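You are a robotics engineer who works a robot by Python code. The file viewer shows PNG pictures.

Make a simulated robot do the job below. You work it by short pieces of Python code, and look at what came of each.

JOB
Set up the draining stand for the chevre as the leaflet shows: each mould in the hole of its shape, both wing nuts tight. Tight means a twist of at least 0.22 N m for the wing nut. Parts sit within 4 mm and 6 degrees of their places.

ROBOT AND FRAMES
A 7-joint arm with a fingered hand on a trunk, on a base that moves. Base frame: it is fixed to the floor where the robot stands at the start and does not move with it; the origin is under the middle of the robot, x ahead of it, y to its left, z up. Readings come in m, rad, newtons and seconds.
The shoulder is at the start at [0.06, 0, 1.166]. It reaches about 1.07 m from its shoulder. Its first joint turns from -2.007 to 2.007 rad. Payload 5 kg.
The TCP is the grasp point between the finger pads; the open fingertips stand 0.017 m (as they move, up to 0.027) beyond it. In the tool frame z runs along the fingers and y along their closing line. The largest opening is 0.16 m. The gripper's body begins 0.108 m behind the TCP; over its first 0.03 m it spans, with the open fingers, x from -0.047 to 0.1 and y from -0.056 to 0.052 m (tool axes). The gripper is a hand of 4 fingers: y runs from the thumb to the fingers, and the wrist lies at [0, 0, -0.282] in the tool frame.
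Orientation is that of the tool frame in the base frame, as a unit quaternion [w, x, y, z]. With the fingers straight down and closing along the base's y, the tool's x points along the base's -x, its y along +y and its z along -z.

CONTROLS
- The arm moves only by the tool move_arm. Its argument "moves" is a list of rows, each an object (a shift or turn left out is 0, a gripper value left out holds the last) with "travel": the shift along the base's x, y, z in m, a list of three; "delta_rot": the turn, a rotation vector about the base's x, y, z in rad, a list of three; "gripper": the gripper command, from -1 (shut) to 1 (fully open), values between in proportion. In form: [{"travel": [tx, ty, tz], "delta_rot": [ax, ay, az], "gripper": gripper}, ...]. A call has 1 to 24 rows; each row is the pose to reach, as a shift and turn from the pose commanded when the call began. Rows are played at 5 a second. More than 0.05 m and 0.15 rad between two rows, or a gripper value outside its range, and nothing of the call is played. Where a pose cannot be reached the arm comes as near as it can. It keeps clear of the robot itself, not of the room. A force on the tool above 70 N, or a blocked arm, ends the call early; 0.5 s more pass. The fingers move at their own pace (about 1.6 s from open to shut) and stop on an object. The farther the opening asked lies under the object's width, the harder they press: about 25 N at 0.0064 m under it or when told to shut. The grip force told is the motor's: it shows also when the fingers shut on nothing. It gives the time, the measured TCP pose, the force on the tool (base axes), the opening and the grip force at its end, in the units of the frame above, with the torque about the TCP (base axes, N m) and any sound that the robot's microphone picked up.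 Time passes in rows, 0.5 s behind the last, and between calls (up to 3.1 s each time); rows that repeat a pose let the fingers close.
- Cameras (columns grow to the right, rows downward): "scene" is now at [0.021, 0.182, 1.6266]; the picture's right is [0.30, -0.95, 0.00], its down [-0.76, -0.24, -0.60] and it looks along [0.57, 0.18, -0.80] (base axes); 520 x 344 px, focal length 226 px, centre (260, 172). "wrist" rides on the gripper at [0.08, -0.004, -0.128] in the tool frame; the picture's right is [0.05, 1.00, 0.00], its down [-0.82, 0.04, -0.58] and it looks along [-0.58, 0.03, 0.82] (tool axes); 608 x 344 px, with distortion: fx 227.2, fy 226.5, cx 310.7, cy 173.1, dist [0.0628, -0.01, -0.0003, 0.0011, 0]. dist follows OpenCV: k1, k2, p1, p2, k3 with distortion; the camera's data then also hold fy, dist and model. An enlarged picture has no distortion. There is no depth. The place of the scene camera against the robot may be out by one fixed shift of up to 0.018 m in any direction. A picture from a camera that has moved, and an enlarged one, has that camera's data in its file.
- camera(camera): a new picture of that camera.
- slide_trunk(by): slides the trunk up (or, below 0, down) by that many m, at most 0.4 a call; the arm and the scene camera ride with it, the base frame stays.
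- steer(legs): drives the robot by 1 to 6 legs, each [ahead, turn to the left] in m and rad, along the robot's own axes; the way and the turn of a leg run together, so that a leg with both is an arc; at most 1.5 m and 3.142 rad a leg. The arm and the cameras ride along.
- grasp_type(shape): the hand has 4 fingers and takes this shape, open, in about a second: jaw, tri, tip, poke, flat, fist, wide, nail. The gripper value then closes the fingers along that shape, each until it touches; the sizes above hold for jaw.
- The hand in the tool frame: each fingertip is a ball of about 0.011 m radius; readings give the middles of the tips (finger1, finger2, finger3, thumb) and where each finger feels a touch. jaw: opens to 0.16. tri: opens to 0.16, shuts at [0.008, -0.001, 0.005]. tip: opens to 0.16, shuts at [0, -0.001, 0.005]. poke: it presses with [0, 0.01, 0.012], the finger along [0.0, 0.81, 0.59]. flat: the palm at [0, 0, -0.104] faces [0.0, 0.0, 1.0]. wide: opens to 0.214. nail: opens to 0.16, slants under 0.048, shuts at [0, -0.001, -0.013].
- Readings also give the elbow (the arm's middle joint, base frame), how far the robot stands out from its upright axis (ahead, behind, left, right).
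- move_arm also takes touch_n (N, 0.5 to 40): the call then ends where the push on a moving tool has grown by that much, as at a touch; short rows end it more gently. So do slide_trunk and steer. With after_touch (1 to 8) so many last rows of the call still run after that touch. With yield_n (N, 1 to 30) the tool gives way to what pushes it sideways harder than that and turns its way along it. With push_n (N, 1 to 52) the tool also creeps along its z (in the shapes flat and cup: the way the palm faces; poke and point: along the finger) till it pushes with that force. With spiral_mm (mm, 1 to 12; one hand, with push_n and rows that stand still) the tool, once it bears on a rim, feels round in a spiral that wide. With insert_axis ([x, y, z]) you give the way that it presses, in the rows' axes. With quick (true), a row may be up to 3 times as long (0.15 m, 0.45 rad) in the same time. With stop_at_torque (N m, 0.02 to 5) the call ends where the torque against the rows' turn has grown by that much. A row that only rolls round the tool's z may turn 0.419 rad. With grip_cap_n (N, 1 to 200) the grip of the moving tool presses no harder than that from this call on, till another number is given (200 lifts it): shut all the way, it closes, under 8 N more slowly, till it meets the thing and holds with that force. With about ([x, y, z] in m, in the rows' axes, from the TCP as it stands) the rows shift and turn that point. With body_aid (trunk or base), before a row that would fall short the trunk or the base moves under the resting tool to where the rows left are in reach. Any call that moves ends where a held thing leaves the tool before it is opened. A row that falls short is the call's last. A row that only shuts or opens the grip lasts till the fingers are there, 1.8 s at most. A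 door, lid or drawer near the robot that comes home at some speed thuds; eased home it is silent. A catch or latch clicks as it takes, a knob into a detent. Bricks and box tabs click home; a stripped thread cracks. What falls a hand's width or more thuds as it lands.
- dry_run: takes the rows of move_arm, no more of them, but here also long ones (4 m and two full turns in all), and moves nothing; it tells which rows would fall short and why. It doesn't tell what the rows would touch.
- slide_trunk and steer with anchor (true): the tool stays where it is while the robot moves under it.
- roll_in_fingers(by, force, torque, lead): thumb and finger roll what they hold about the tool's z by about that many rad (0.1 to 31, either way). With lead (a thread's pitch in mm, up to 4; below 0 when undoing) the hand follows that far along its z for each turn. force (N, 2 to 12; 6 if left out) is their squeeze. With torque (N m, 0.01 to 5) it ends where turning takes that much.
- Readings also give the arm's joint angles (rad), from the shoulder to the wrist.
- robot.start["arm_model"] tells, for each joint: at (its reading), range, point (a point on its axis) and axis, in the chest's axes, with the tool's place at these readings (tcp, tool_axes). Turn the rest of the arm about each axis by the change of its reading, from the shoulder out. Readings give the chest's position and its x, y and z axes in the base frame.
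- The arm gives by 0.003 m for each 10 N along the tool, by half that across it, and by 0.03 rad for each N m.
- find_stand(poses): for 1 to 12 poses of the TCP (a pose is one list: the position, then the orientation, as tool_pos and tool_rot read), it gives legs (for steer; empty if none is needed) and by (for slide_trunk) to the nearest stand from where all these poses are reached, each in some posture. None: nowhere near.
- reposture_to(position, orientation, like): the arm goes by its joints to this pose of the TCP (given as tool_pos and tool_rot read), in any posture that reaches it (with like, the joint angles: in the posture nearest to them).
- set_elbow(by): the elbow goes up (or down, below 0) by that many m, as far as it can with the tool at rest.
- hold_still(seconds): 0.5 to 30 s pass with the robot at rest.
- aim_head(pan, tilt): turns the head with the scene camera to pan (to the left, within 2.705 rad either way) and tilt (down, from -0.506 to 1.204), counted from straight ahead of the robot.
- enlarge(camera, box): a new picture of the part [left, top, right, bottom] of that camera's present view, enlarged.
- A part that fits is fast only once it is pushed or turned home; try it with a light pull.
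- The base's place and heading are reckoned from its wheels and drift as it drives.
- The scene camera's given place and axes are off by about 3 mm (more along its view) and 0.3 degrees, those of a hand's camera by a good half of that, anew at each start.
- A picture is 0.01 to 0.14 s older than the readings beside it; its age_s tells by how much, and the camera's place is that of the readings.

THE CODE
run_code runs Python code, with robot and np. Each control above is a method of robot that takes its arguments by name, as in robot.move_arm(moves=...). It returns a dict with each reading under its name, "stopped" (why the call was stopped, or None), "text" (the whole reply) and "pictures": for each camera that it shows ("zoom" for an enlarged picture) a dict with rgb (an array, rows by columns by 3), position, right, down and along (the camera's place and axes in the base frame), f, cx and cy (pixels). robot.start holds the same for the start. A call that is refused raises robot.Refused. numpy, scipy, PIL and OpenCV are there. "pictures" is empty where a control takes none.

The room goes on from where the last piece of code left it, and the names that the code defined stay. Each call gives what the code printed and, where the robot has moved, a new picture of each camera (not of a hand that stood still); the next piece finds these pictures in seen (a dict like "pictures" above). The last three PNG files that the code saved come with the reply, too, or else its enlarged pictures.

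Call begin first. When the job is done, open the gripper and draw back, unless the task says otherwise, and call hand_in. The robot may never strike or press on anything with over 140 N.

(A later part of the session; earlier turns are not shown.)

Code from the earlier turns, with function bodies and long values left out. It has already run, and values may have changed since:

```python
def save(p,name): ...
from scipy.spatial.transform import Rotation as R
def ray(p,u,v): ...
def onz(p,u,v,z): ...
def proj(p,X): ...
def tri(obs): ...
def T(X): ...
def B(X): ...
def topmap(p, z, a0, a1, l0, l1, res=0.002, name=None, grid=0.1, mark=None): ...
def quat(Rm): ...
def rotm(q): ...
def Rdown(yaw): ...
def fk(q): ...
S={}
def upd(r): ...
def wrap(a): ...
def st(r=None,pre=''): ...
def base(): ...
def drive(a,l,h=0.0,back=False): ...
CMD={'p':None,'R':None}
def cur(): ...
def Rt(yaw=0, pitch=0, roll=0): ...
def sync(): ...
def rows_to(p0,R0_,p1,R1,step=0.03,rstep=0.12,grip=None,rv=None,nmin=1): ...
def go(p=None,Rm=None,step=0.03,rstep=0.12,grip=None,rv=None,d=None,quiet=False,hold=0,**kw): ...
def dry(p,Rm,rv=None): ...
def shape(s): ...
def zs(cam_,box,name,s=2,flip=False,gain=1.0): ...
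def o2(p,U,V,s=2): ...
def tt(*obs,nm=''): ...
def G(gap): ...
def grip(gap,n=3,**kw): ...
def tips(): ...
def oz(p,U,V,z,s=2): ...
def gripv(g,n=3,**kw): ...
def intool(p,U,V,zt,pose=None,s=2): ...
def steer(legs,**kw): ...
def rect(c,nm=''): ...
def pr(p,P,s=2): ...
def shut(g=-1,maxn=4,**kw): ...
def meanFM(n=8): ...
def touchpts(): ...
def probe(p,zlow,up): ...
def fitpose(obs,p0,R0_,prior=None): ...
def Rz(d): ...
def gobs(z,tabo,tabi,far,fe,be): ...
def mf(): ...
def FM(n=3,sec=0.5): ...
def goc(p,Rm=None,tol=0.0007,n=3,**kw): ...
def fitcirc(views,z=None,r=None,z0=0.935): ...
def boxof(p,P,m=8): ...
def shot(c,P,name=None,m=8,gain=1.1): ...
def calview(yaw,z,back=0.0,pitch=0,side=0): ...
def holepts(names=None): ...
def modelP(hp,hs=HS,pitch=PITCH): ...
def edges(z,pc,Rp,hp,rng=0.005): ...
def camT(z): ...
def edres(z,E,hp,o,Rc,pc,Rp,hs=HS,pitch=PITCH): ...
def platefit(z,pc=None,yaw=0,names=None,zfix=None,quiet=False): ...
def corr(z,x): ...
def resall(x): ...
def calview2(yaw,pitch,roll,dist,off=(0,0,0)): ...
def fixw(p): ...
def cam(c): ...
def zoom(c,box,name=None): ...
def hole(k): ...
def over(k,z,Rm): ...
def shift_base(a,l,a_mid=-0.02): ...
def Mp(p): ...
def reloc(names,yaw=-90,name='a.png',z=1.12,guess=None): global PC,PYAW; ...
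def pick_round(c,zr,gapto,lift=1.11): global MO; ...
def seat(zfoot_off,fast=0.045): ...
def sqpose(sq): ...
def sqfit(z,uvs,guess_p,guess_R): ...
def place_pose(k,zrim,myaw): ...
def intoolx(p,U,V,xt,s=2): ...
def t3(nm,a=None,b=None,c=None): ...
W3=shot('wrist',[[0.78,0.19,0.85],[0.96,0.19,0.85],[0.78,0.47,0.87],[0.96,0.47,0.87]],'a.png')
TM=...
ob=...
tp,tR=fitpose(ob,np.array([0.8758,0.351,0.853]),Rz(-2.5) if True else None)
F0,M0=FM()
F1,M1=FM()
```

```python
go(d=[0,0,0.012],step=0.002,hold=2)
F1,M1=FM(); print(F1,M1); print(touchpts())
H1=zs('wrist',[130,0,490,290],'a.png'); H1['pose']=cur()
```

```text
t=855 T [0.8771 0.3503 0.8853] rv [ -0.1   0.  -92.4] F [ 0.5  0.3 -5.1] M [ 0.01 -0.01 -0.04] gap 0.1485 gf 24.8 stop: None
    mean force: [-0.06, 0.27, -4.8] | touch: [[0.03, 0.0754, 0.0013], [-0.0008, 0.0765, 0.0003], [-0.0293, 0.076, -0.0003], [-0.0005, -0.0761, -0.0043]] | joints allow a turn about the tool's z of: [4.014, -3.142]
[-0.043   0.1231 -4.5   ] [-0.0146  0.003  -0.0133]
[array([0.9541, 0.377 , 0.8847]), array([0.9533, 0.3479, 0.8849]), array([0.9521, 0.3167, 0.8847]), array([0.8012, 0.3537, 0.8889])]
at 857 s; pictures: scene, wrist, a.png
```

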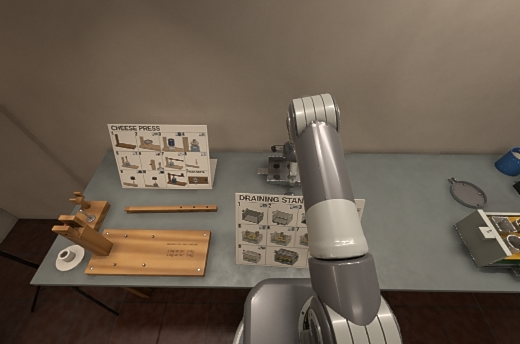

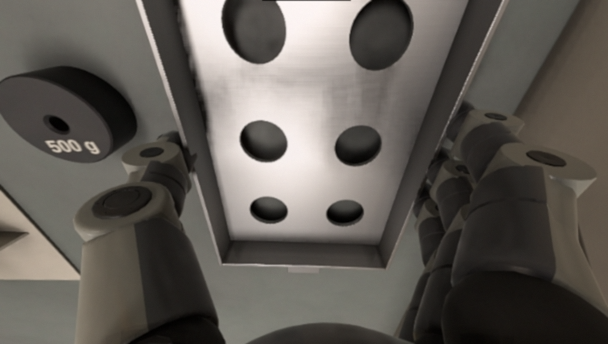

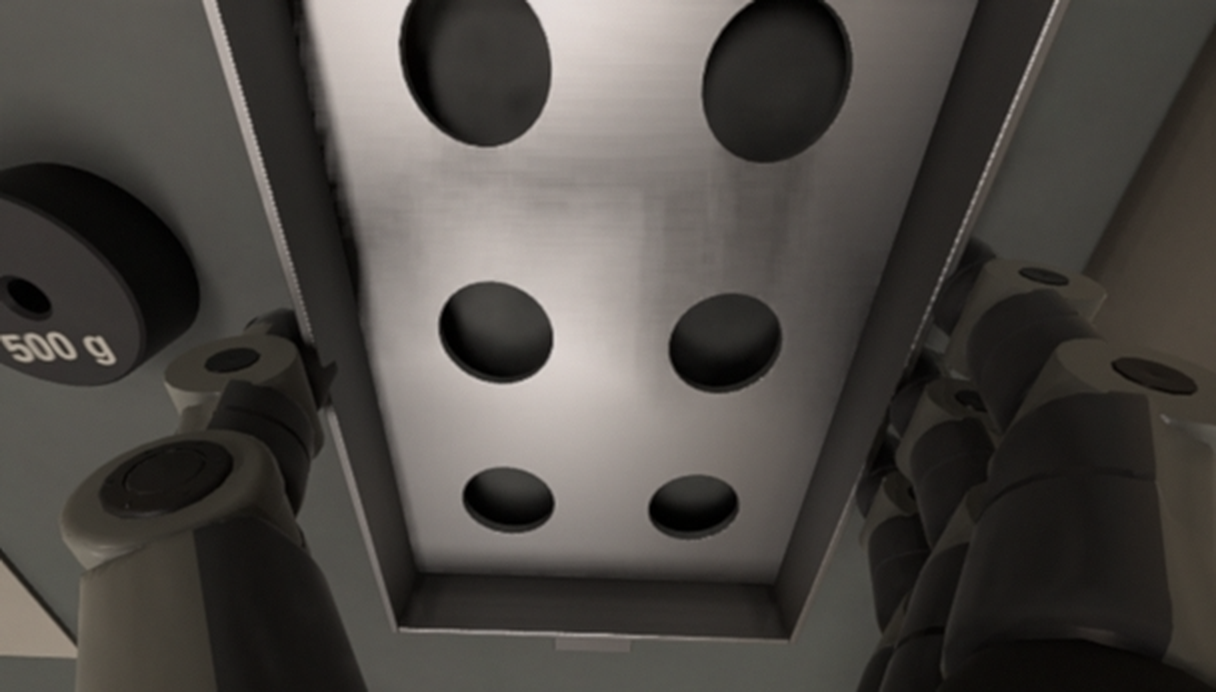

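```python
go(d=[0,0,0.03],step=0.006,quiet=True)
go([0.86,0.35,1.25],Rt(-90,0,0),step=0.015)
print(touchpts(),T(S['elbow']))
go([0.60,0.345,1.26],Rt(-90,0,0),step=0.015,hold=2)
print(touchpts(),T(S['elbow']))
H2=zs('wrist',[130,0,490,290],'a.png'); H2['pose']=cur()
```

```text
t=863 T [0.8612 0.35   1.2503] rv [ -0.1   0.  -89.9] F [-0.3  0.5 -4.6] M [0.01 0.   0.02] gap 0.1481 gf 25.1 stop: None
    touch: [[0.0294, 0.0758, 0.0012], [0.0001, 0.0755, -0.0004], [-0.0304, 0.0761, 0.0001], [-0.0004, -0.0762, -0.0036]] | joints allow a turn about the tool's z of: [4.887, -2.618]
[array([0.9369, 0.3796, 1.2489]), array([0.9367, 0.3503, 1.2506]), array([0.9374, 0.3198, 1.2501]), array([0.785 , 0.3494, 1.254 ])] [0.4664 0.3806 1.5765]
 t=868 T [0.6019 0.346  1.2598] rv [ -0.1   0.  -89.9] F [ 0.4  0.6 -4.8] M [ 0.01 -0.02  0.01] gap 0.148 gf 25.2 stop: None
    mean force: [-0.42, 0.17, -4.79] | touch: [[0.0302, 0.0753, 0.0002], [0.0003, 0.076, 0.0001], [-0.0301, 0.0759, -0.0005], [0.0005, -0.0757, -0.0042]] | joints allow a turn about the tool's z of: [3.316, -2.618]
[array([0.6771, 0.3763, 1.2594]), array([0.6779, 0.3464, 1.2596]), array([0.6778, 0.316 , 1.2602]), array([0.5262, 0.3463, 1.2641])] [0.2269 0.3403 1.6734]
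at 868 s; pictures: scene, wrist, a.png
```

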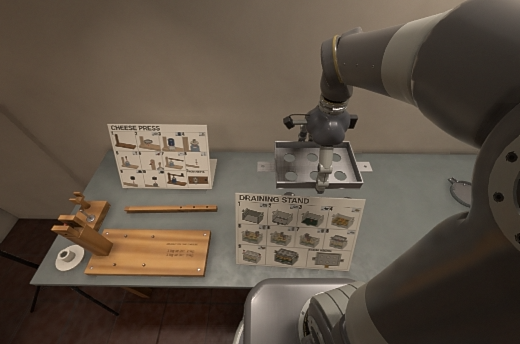

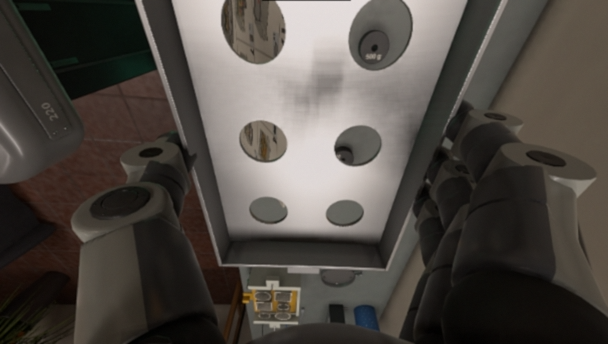

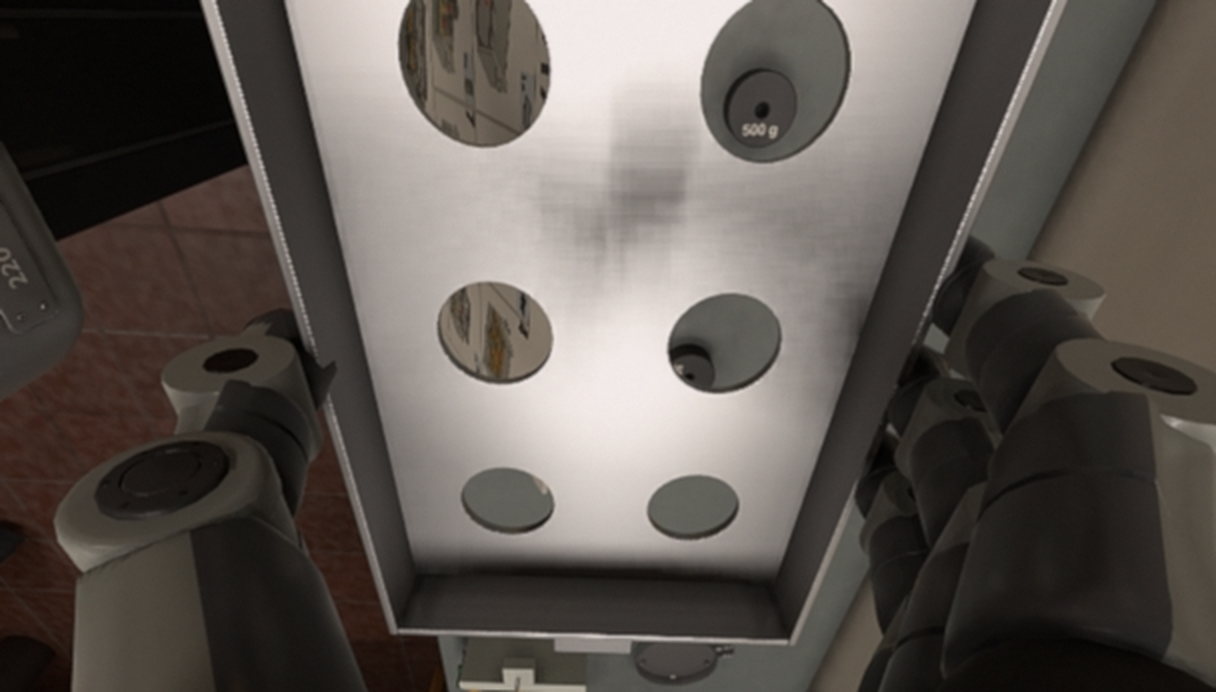

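```python
shift_base(0.06,-0.62)
print(touchpts())
H3=zs('wrist',[130,0,490,290],'a.png'); H3['pose']=cur()
```

```text
[[-0.17637303014398334, 0.0], [0.0, 1.5677963267948964], [-0.9639726376379215, 0.0], [0.0, -1.5707963267948966], [0.08, 0.0]]
 t=882 T [ 0.5304 -0.6315  1.2589] rv [ -0.1   0.2 -90.2] F [ 1.  -0.4 -5.2] M [-0.01  0.05 -0.02] gap 0.1469 gf 25.3 stop: None
    touch: [[0.03, 0.076, 0.0011], [-0.0001, 0.0763, 0.001], [-0.0298, 0.0762, 0.0012], [0.0001, -0.0751, -0.0037]]
base (array([ 0.0843, -0.6228]), 0.0009999999999998899)
[array([ 0.6066, -0.6018,  1.2576]), array([ 0.6067, -0.6319,  1.2577]), array([ 0.6065, -0.6616,  1.2575]), array([ 0.4554, -0.6311,  1.2628])]
at 883 s; pictures: scene, wrist, a.png
```

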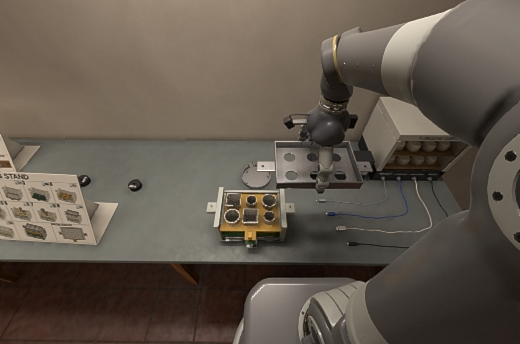

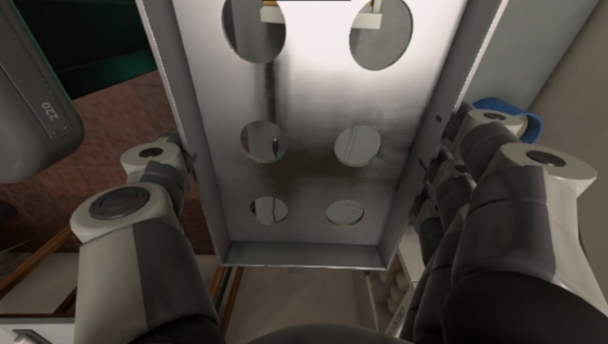

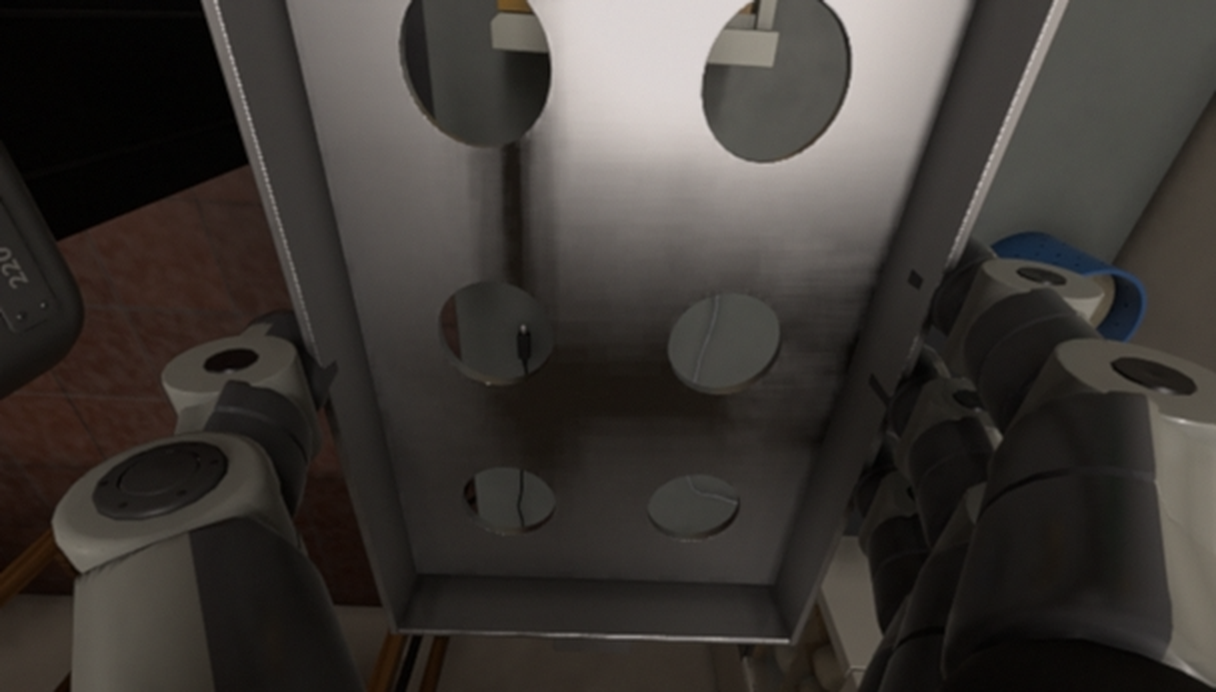

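```python
FMOD=dict(RFo=(-0.080,-0.130,0),LFo=(-0.080,0.130,0),RBo=(0.090,-0.130,0),LBo=(0.090,0.130,0),RBi=(0.090,-0.1127,0),LBi=(0.090,0.1127,0),
 REf=(-0.0194,-0.165,0),REb=(0.0194,-0.165,0),LEf=(-0.0194,0.165,0),LEb=(0.0194,0.165,0),RSt=(0,-0.1473,0.017),LSt=(0,0.1473,0.017),RSb=(0,-0.1473,0),LSb=(0,0.1473,0))
go([0.54,-0.76,1.27],Rt(-90,0,0),step=0.015)
r=upd(robot.slide_trunk(by=-0.15)); st(r); sync()
r=upd(robot.aim_head(pan=0.0,tilt=0.98))
PF=[[0.43,-0.26,0.99],[0.63,-0.26,1.0],[0.43,-0.62,0.99],[0.63,-0.62,1.0]]
S1=shot('scene',PF,'a.png',m=3)
print(T(S1['position']),S['chest position'])
```

```text
t=885 T [ 0.5394 -0.7584  1.2718] rv [ -0.    0.3 -90.2] F [-0.6  0.6 -4.8] M [-0.01  0.01 -0.02] gap 0.1472 gf 25.5 stop: None
    touch: [[0.0305, 0.0752, 0.0028], [-0.0003, 0.0759, 0.001], [-0.0298, 0.0757, 0.0008], [-0.0004, -0.077, -0.0033]] | joints allow a turn about the tool's z of: [3.665, -2.269]
 t=887 T [ 0.5401 -0.7584  1.1223] rv [  0.    0.1 -90.2] F [-0.4 -0.8 -4.8] M [-0.02  0.02 -0.02] gap 0.1472 gf 25.3 stop: None
    touch: [[0.0305, 0.0759, 0.0033], [0.0, 0.0758, 0.0014], [-0.0296, 0.0758, 0.0015], [-0.0003, -0.0765, -0.0041]]
[ 0.1047 -0.4705  1.5892] [0.4543, -0.4402, 1.1327]
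at 888 s; pictures: scene, wrist, a.png
```

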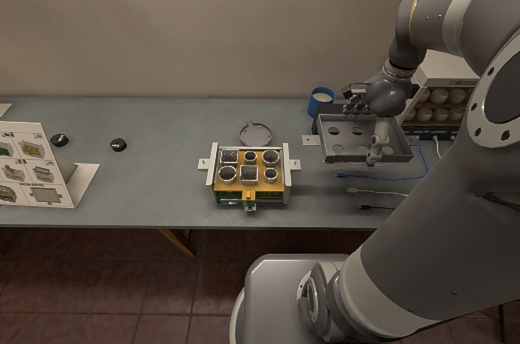

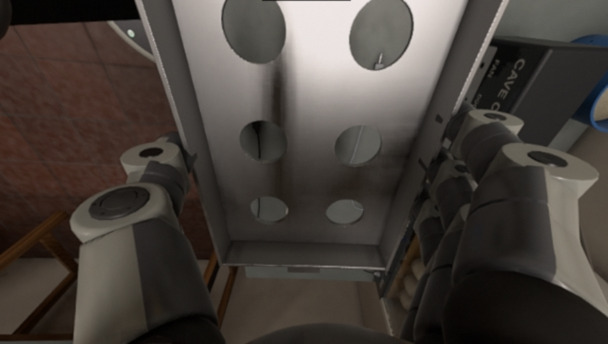

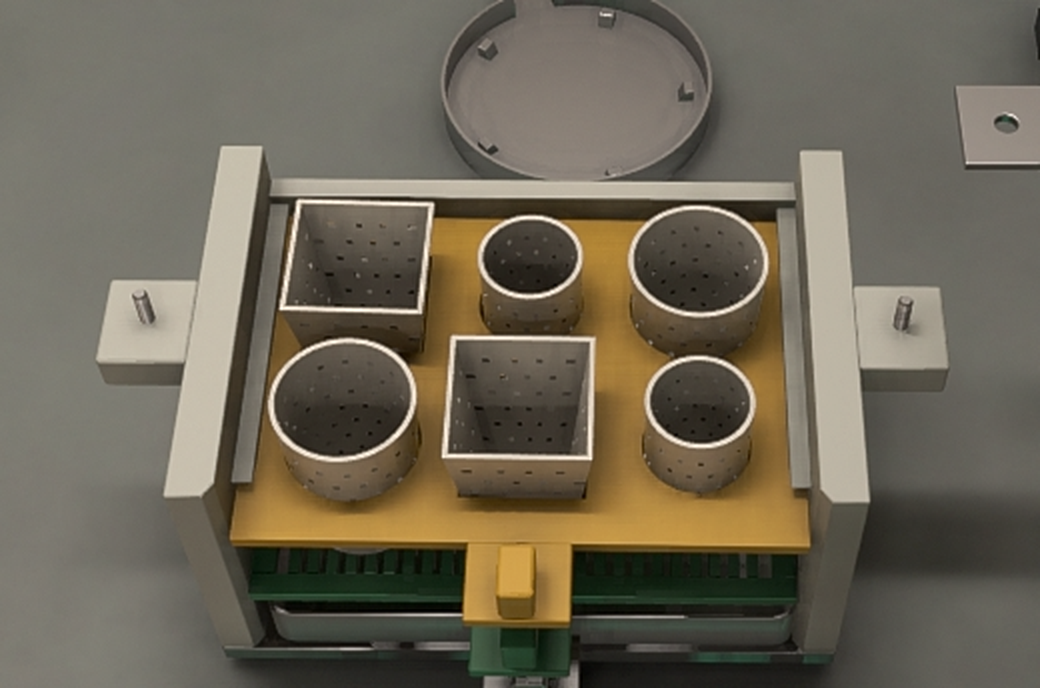

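```python
ob=[(S1,*u,FMOD[k]) for k,u in dict(LFo=(164,496),RFo=(869,503),LBo=(220,146),LBi=(262,146),RBi=(800,151),RBo=(842,151),LEb=(110,281),LEf=(96,361),REb=(939,287),REf=(949,368),LSt=(140,293),RSt=(906,301),LSb=(147,318),RSb=(901,325)).items()]
fpS,fRS=fitpose(ob,np.array([0.5275,-0.4405,0.9875]),Rz(-0.8))
fpS2,fRS2=fitpose(ob,np.array([0.5275,-0.4405,0.9875]),Rz(-0.8),prior=[0,0,0,10,10,0])
# tray in hand (wrist view H3)
pc,Rc=H3['pose']
ob=[(H3,*u,TM[k]) for k,u in dict(RF=(394,635),RB=(794,642),hFM=(496,333),hBM=(724,343),hFR=(508.5,501),hBR=(694,507),hFL=(476,58),hBL=(777,75)).items()]
p_,R_=fitpose(ob,pc+[0,0,-0.023],Rz(0))
TPh=Rc.T@(p_-pc); TRh=Rc.T@R_; print('tray in hand',TPh,np.degrees(R.from_matrix(Rt(-90)@TRh).as_rotvec()))
go([0.53,-0.45,1.09],Rt(-90.8,0,0),step=0.015,hold=2)
S2=shot('scene',[[0.43,-0.26,0.99],[0.63,-0.26,1.10],[0.43,-0.62,0.99],[0.63,-0.62,1.10]],'a.png',m=3)
```

```text
fit [ 0.5342 -0.4363  0.9963] rv [ 0.32 -0.2   0.4 ] rms mm 0.25
fit [ 0.534  -0.4361  0.9966] rv [ 0.  -0.   0.2] rms mm 0.26
fit [ 0.5289 -0.63    1.2371] rv [ 0.22  0.77 -0.38] rms mm 0.23
tray in hand [ 0.0015 -0.0015  0.0218] [ 0.1671  0.6204 -0.1561]
 t=893 T [ 0.5286 -0.4502  1.0894] rv [ -0.1   0.2 -90.2] F [ 0.2  0.1 -4.5] M [ 0.03  0.   -0.01] gap 0.1471 gf 24.9 stop: None
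    mean force: [-0.3, 0.31, -4.42] | touch: [[0.03, 0.0758, 0.0024], [0.0006, 0.0758, 0.001], [-0.0303, 0.0761, 0.0005], [0.0002, -0.0763, -0.004]] | joints allow a turn about the tool's z of: [2.793, -2.967]
at 893 s; pictures: scene, wrist, a.png
```

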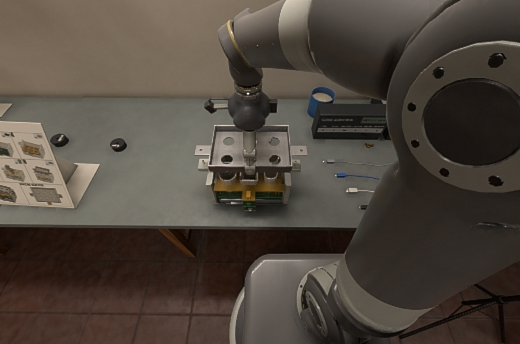

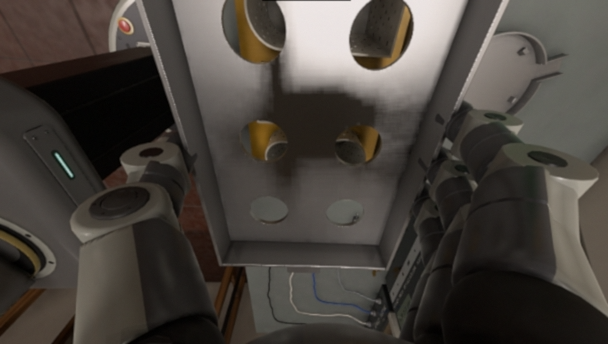

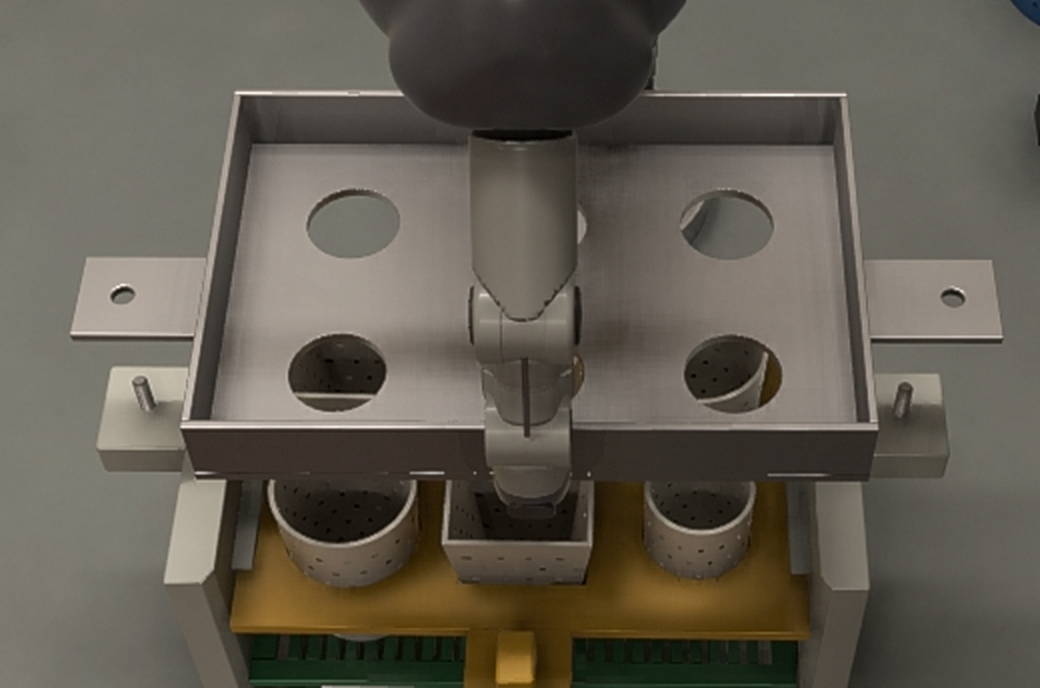

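```python
pc,Rc=cur(); print('tray by hand',pc+Rc@TPh,np.degrees(R.from_matrix(Rc@TRh).as_rotvec()))
ob=[(S2,*u,TM[k]) for k,u in dict(LB=(234,92),RB=(847,94),LF=(181,428),RF=(878,430),LH=(122.5,293.5),RH=(953,297),LEb=(87,257),LEf=(70,335),REb=(992,261),REf=(1002,339),hBL=(353.5,223),hBR=(727,224),hFL=(337.5,372.5),hFR=(733.5,374)).items()]
tpS,tRS=fitpose(ob,pc+Rc@TPh,Rz(0))
ob=[(S2,*u,FMOD[k]) for k,u in dict(LFo=(164,582),RFo=(869,589),LEb=(110,367),LEf=(96,447),REb=(939,374),REf=(949,454),LSt=(140,380),RSt=(906,387),LSb=(147,404),RSb=(901,411)).items()]
f2,fR2=fitpose(ob,fpS,Rz(0))
print(np.degrees(R.from_matrix(fRS).as_rotvec()))
print('scene offset by tray',tpS-(pc+Rc@TPh))
```

```text
tray by hand [ 0.5271 -0.4487  1.0676] [ 0.2213  0.7732 -0.3811]
fit [ 0.5266 -0.4443  1.0744] rv [ 0.16 -0.39 -0.18] rms mm 0.36
fit [ 0.5345 -0.4361  0.9961] rv [ 0.41 -0.21 -0.35] rms mm 0.28
[ 0.3219 -0.1947 -0.4011]
scene offset by tray [-0.0004  0.0044  0.0068]
at 893 s; pictures: none, as the robot has not moved
```

```python
pc,Rc=cur(); print(pc,CMD['p'])
tgt=pc+[0.0075,0.008,-0.052]
go(tgt,Rt(-91.0,0,0),step=0.005,touch_n=3,hold=3)
print(tgt, cur()[0])
PS=[[0.44,-0.26,0.99],[0.62,-0.26,1.03],[0.44,-0.61,0.99],[0.62,-0.61,1.03]]
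S3=shot('scene',PS,'a.png',m=3)
def ears():
    p=cam('scene')
    out=[]
    for nm,l in (('b.png',0.1473),('c.png',-0.1473)):
        c=proj(p,B(np.array([fpS+fRS@[0,l,0.012]])))[0]
        out.append(zs('scene',[int(c[0]-15),int(c[1]-10),int(c[0]+15),int(c[1]+10)],nm))
    return out
E3=ears()
```

```text
[ 0.5286 -0.4502  1.0894] [ 0.53 -0.45  1.09]
 t=896 T [ 0.536  -0.4429  1.0369] rv [ -0.2   0.2 -90.8] F [ 0.2 -0.5 -4.4] M [-0.01  0.02 -0.02] gap 0.1471 gf 25.0 stop: None
    mean force: [-0.2, 0.29, -4.59] | touch: [[0.0294, 0.0761, 0.0027], [0.0002, 0.0761, 0.0013], [-0.0302, 0.0758, 0.0009], [0.0003, -0.076, -0.0041]] | joints allow a turn about the tool's z of: [2.793, -3.142]
[ 0.5361 -0.4422  1.0374] [ 0.536  -0.4429  1.0369]
at 896 s; pictures: scene, wrist, a.png, b.png, c.png
```

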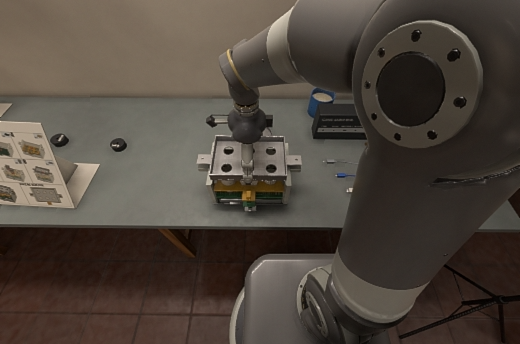

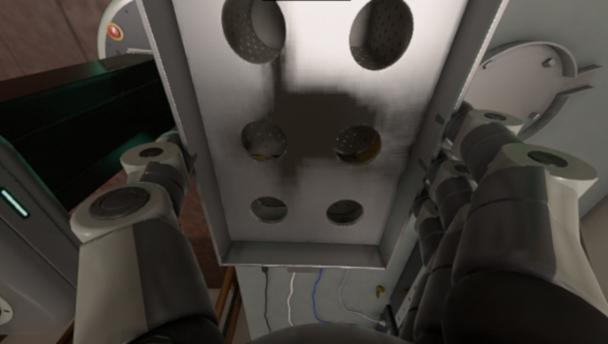

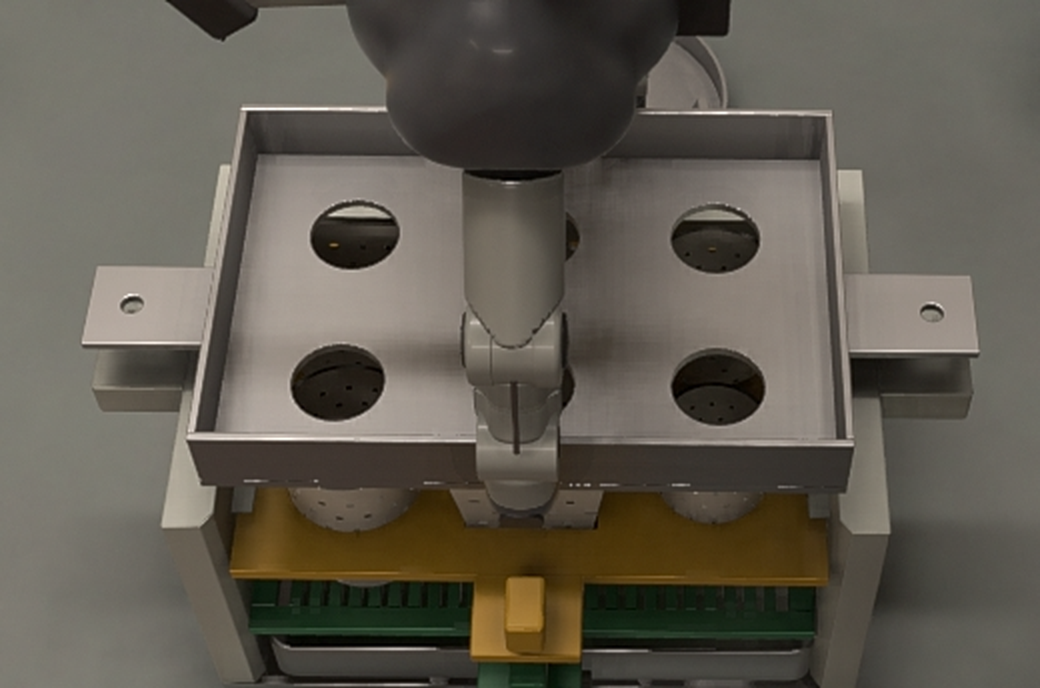

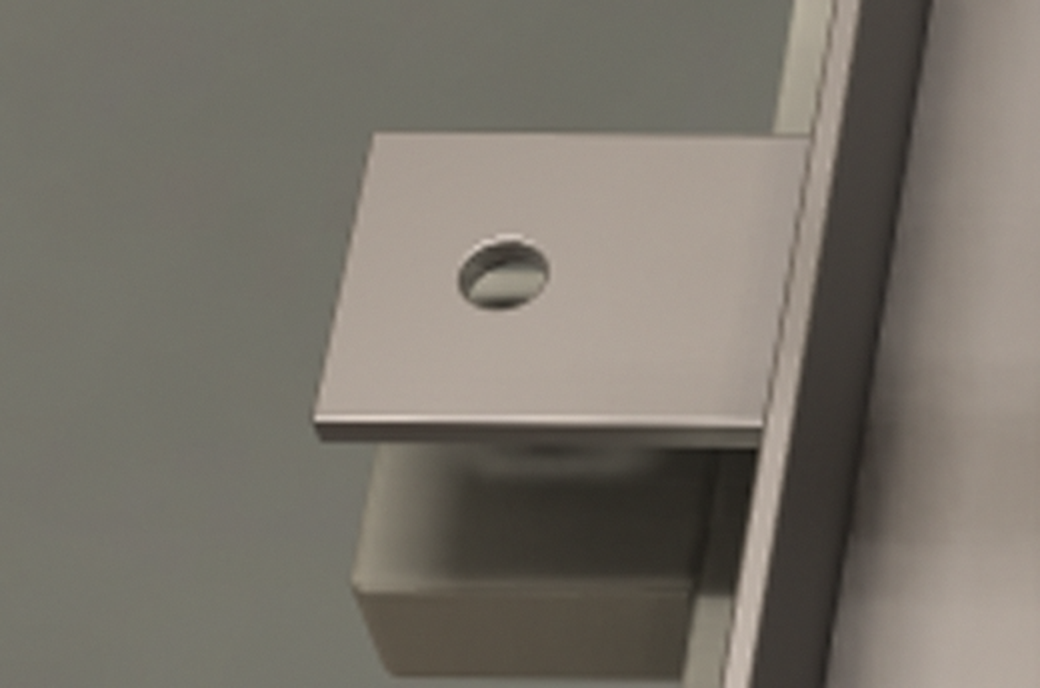

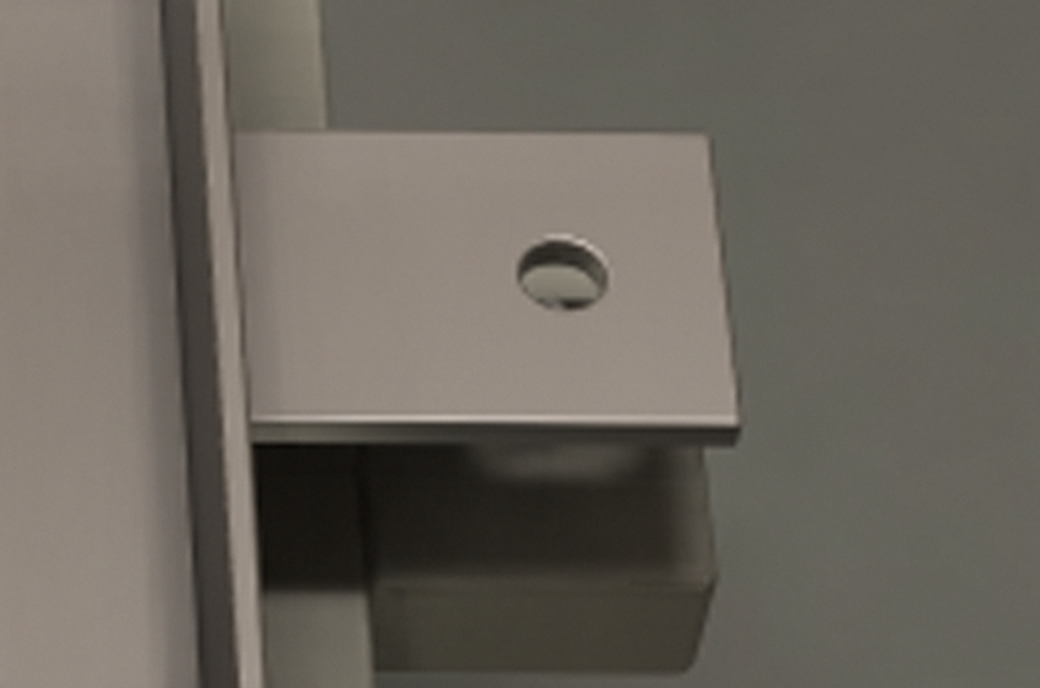

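```python
pc,Rc=cur(); zt=(pc+Rc@TPh)[2]; print(zt)
print('studs',oz(S2,140,380,1.0133),oz(S2,906,387,1.0133),oz(S2,147,404,0.9963),oz(S2,901,411,0.9963))
for off in (0.0068,0.0086):
    print(off,oz(E3[0],504,273,zt+off),oz(E3[1],563,273,zt+off))
ob=[(S3,*u,TM[k]) for k,u in dict(LB=(241,105),RB=(832,112),LF=(187,440),RF=(853,445),LH=(132,303.5),RH=(932,312),LEb=(97,266),LEf=(82,343),REb=(970,276),REf=(978,353),hBL=(355,233.5),hBR=(715.5,237.5),hFL=(337.5,382),hFR=(718,386)).items()]
tpS,tRS=fitpose(ob,pc+Rc@TPh,Rz(0)); print(tpS+tRS@TM['LH'],tpS+tRS@TM['RH'])
print(fpS+fRS@FMOD['LSt'],fpS+fRS@FMOD['RSt'])
```

```text
1.0151146629377454
studs [ 0.5359 -0.289   1.0133] [ 0.5325 -0.5835  1.0133] [ 0.5369 -0.288   0.9963] [ 0.5334 -0.5839  0.9963]
0.0068 [ 0.5355 -0.2893  1.0219] [ 0.5316 -0.584   1.0219]
0.0086 [ 0.5342 -0.2899  1.0237] [ 0.5302 -0.5837  1.0237]
fit [ 0.5336 -0.4365  1.0214] rv [ 0.13 -0.56 -0.68] rms mm 0.29
[ 0.5354 -0.2895  1.0218] [ 0.5319 -0.5835  1.0211]
[ 0.5352 -0.2891  1.0141] [ 0.5331 -0.5837  1.0124]
at 896 s; pictures: none, as the robot has not moved
```

```python
go(d=[0.001,0,-0.005],step=0.001,touch_n=2,hold=2)
pc,Rc=cur(); zt=(pc+Rc@TPh)[2]; print(zt)
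E4=ears()
```

```text
t=898 T [ 0.5359 -0.4426  1.0319] rv [ -0.2   0.2 -90.8] F [-0.6  0.6 -5.3] M [-0.01  0.01  0.02] gap 0.1471 gf 24.9 stop: None
    mean force: [0.17, -0.1, -4.5] | touch: [[0.0296, 0.0766, 0.0035], [-0.0002, 0.0757, 0.0008], [-0.0299, 0.0763, 0.0013], [0.0002, -0.0755, -0.0042]] | joints allow a turn about the tool's z of: [2.793, -3.142]
1.0101146629377455
at 898 s; pictures: scene, wrist, b.png, c.png
```

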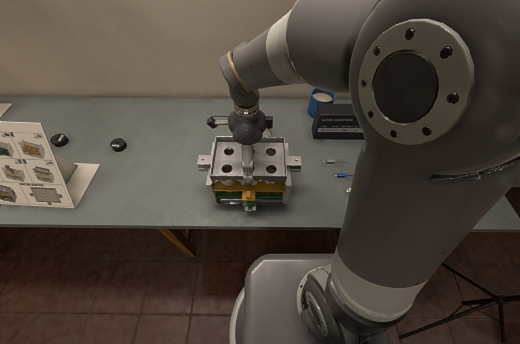

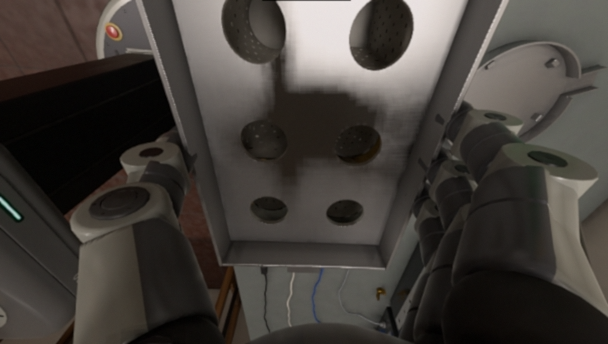

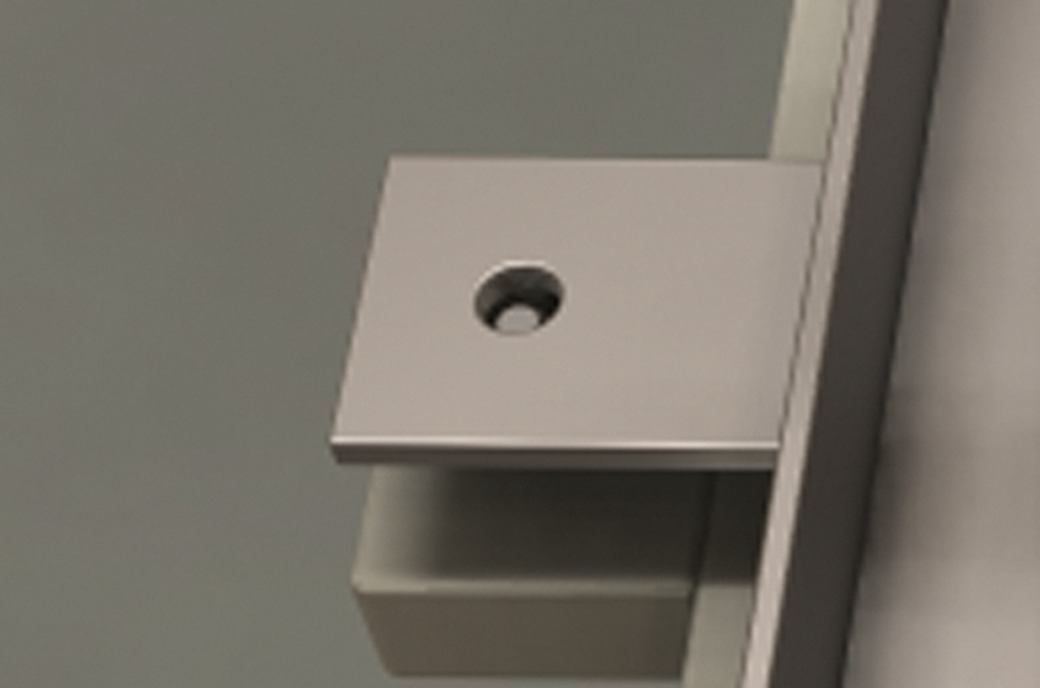

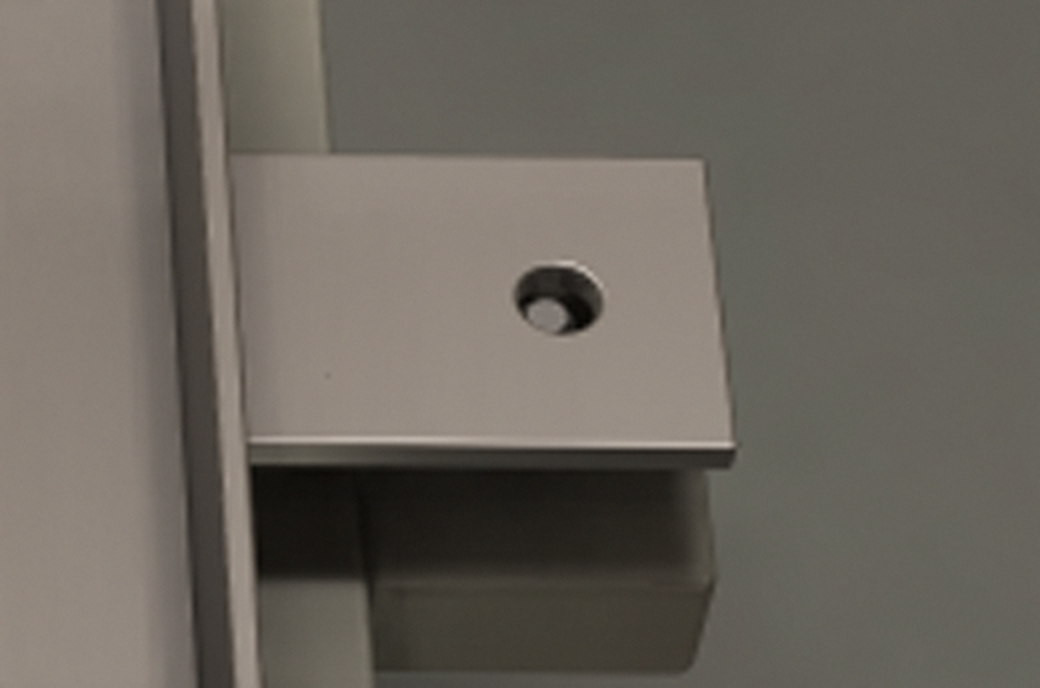

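```python
r=go(d=[0.0005,0.0007,-0.010],step=0.001,touch_n=2,hold=2)
pc,Rc=cur(); zt=(pc+Rc@TPh)[2]; print(zt)
E5=ears()
```

```text
t=900 T [ 0.5372 -0.4427  1.022 ] rv [ -0.2   0.2 -90.8] F [-0.4  0.  -4.1] M [-0.01  0.01  0.03] gap 0.1473 gf 24.6 stop: None
    mean force: [0.05, 0.15, -4.33] | touch: [[0.0293, 0.0767, 0.0031], [-0.0011, 0.076, 0.0007], [-0.0303, 0.0761, 0.0018], [0.0002, -0.076, -0.0044]] | joints allow a turn about the tool's z of: [2.793, -3.316]
1.0002146629377455
at 900 s; pictures: scene, wrist, b.png, c.png
```

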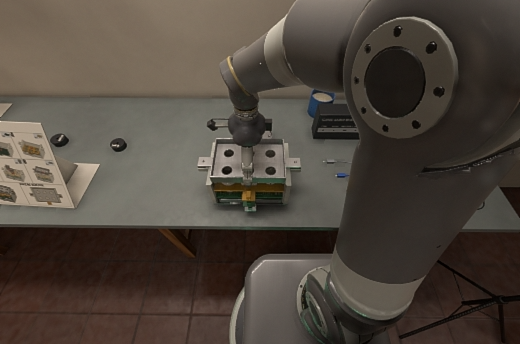

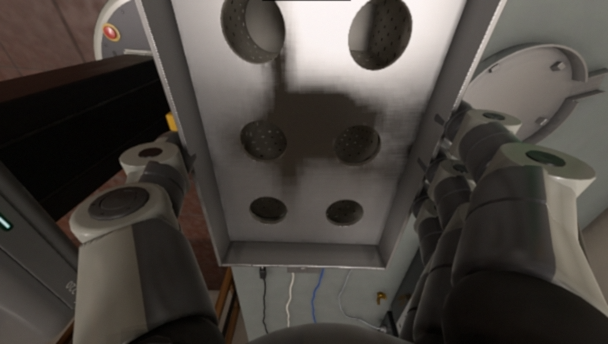

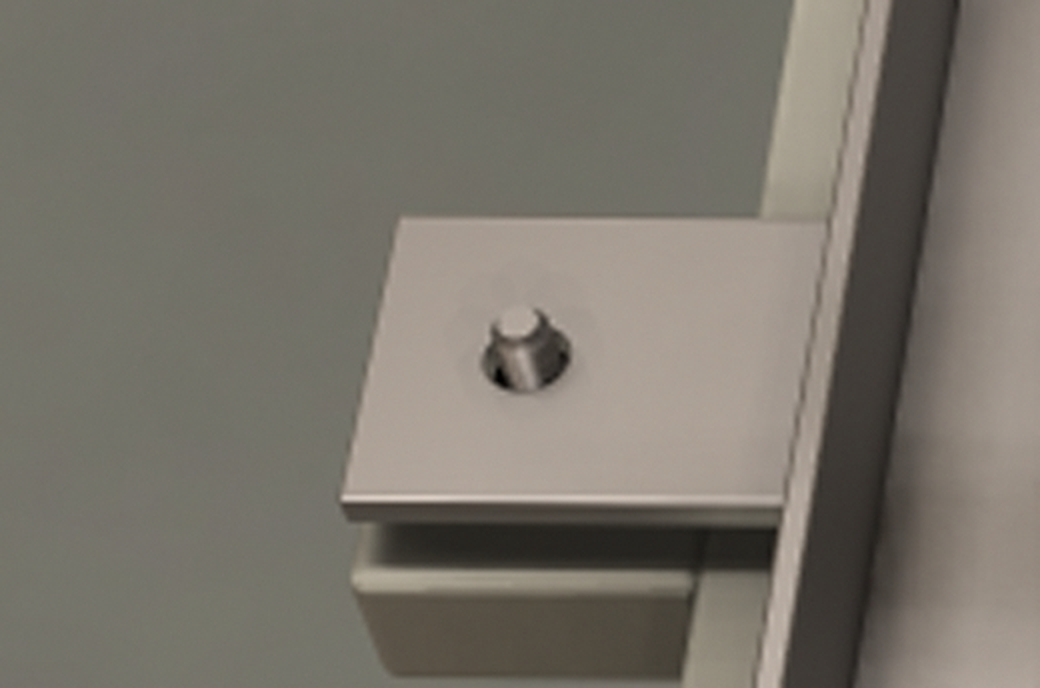

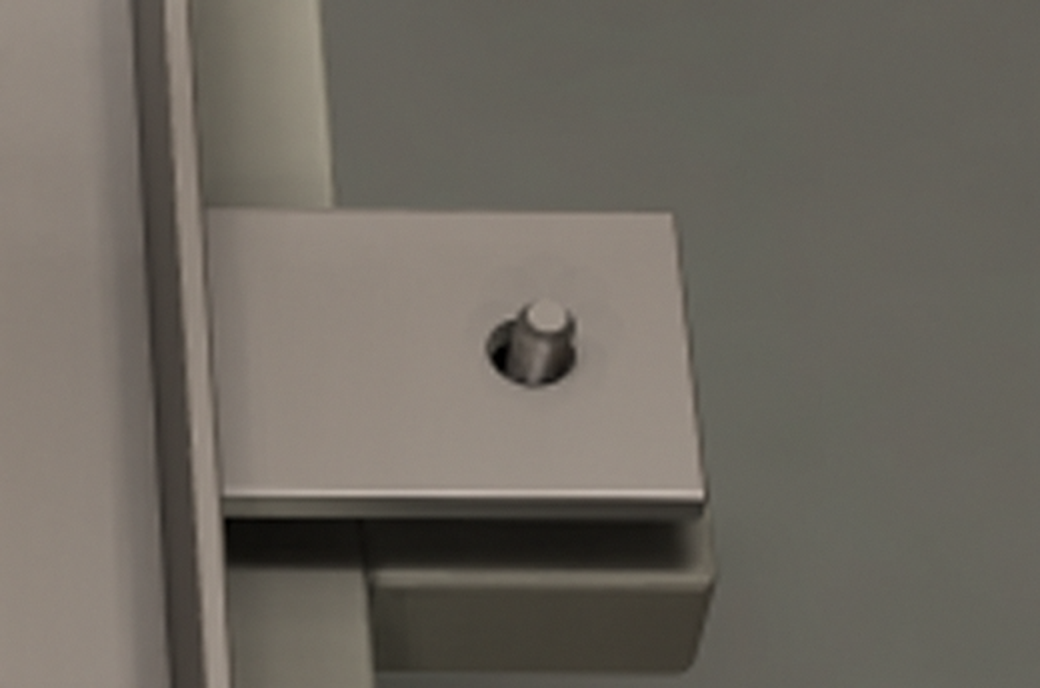

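```python
r=go(d=[0,0,-0.013],step=0.001,touch_n=3)
print(FM())
pc,Rc=cur(); zt=(pc+Rc@TPh)[2]; print(zt)
E6=ears()
```

```text
t=903 T [ 0.5378 -0.4412  1.0157] rv [ -0.1   0.2 -90.8] F [-0.9 -0.  -4.1] M [ 0.06 -0.04  0.01] gap 0.1473 gf 24.7 stop: stopped in row 10: the force on the tool changed by as much as was asked; the commanded pose now lies on the row's line, as far along as the tool got
    touch: [[0.03, 0.0758, 0.0029], [-0.0003, 0.0762, 0.0006], [-0.0302, 0.0763, 0.0012], [0.0001, -0.0752, -0.0036]] | joints allow a turn about the tool's z of: [2.793, -3.316] | stopped in row 10: the force on the tool changed by as much as was asked; the commanded pose now lies on the row's line, as far along as the tool got
(array([-0.2122,  0.0485, -4.1367]), array([ 0.0428, -0.0211,  0.0267]))
0.9940131571355091
at 904 s; pictures: scene, wrist, b.png, c.png
```

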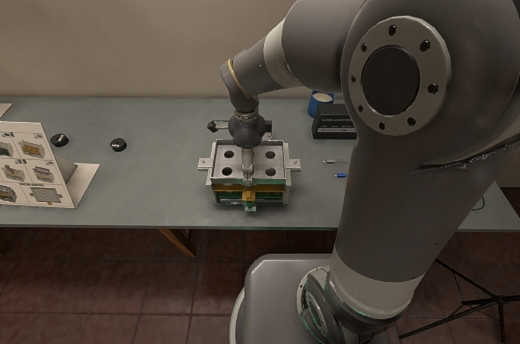

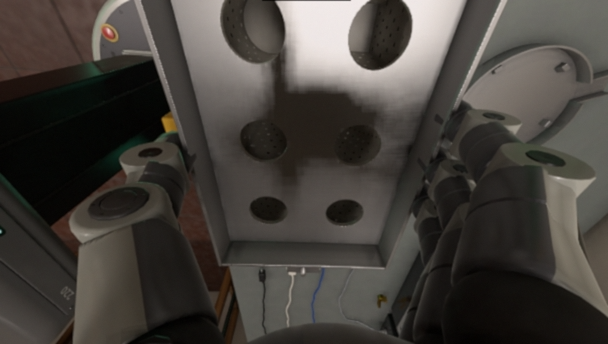

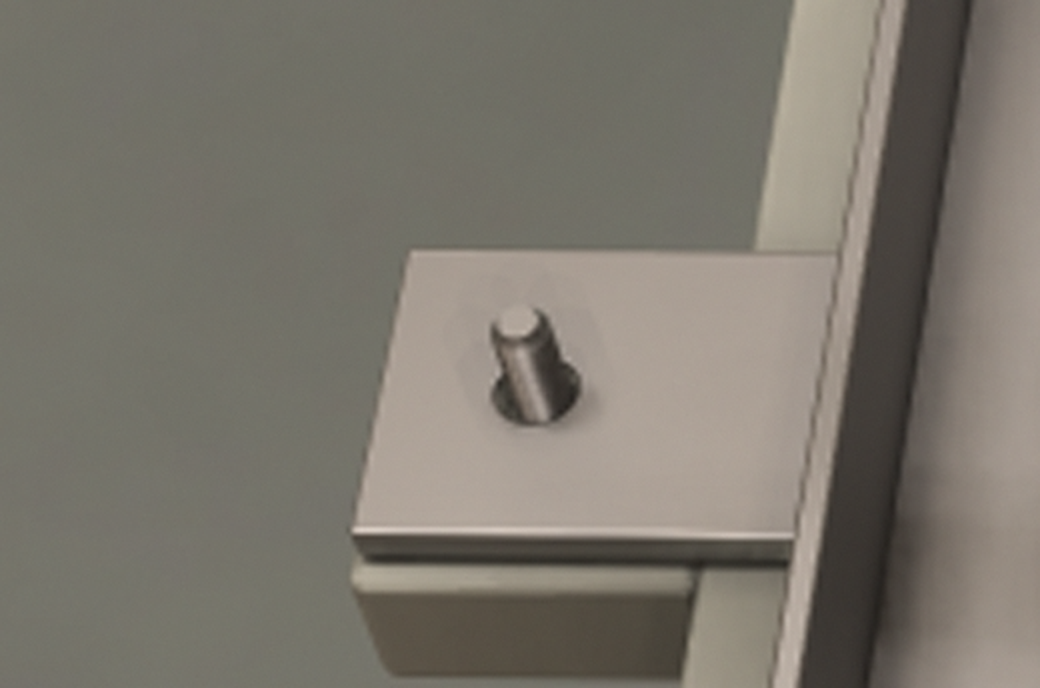

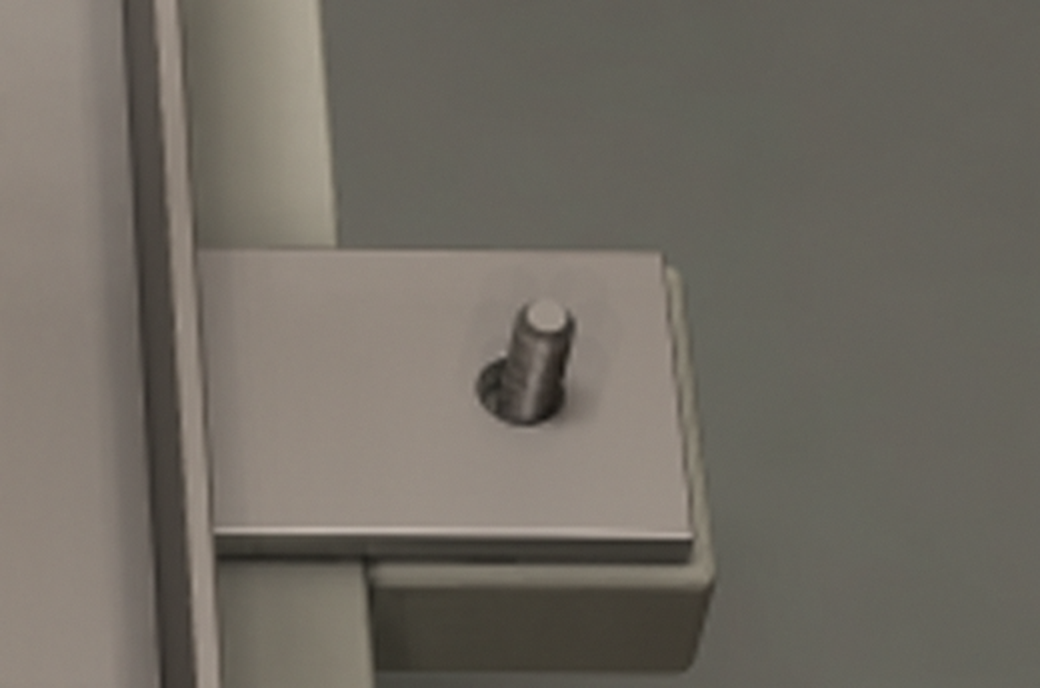

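```python
r=go(d=[-0.0004,-0.0004,-0.003],step=0.001,hold=2)
print(FM())
F,M=FM(1)
if F[2]<-2.5:
    r=go(d=[0,0,-0.001],step=0.001,hold=2); print(FM())
```

```text
t=906 T [ 0.5372 -0.4416  1.015 ] rv [  0.3  -0.2 -90.7] F [0.1 0.1 2.3] M [ 0.03 -0.17  0.02] gap 0.1466 gf 25.5 stop: None
    mean force: [-0.15, 0.27, 1.38] | touch: [[0.0304, 0.0753, 0.0028], [0.0, 0.0761, 0.0013], [-0.0297, 0.0761, 0.001], [-0.0005, -0.0761, -0.0038]] | joints allow a turn about the tool's z of: [2.793, -3.316]
(array([-0.406 , -0.2401,  2.3   ]), array([ 0.0356, -0.1809,  0.0167]))
at 908 s; pictures: scene, wrist
```

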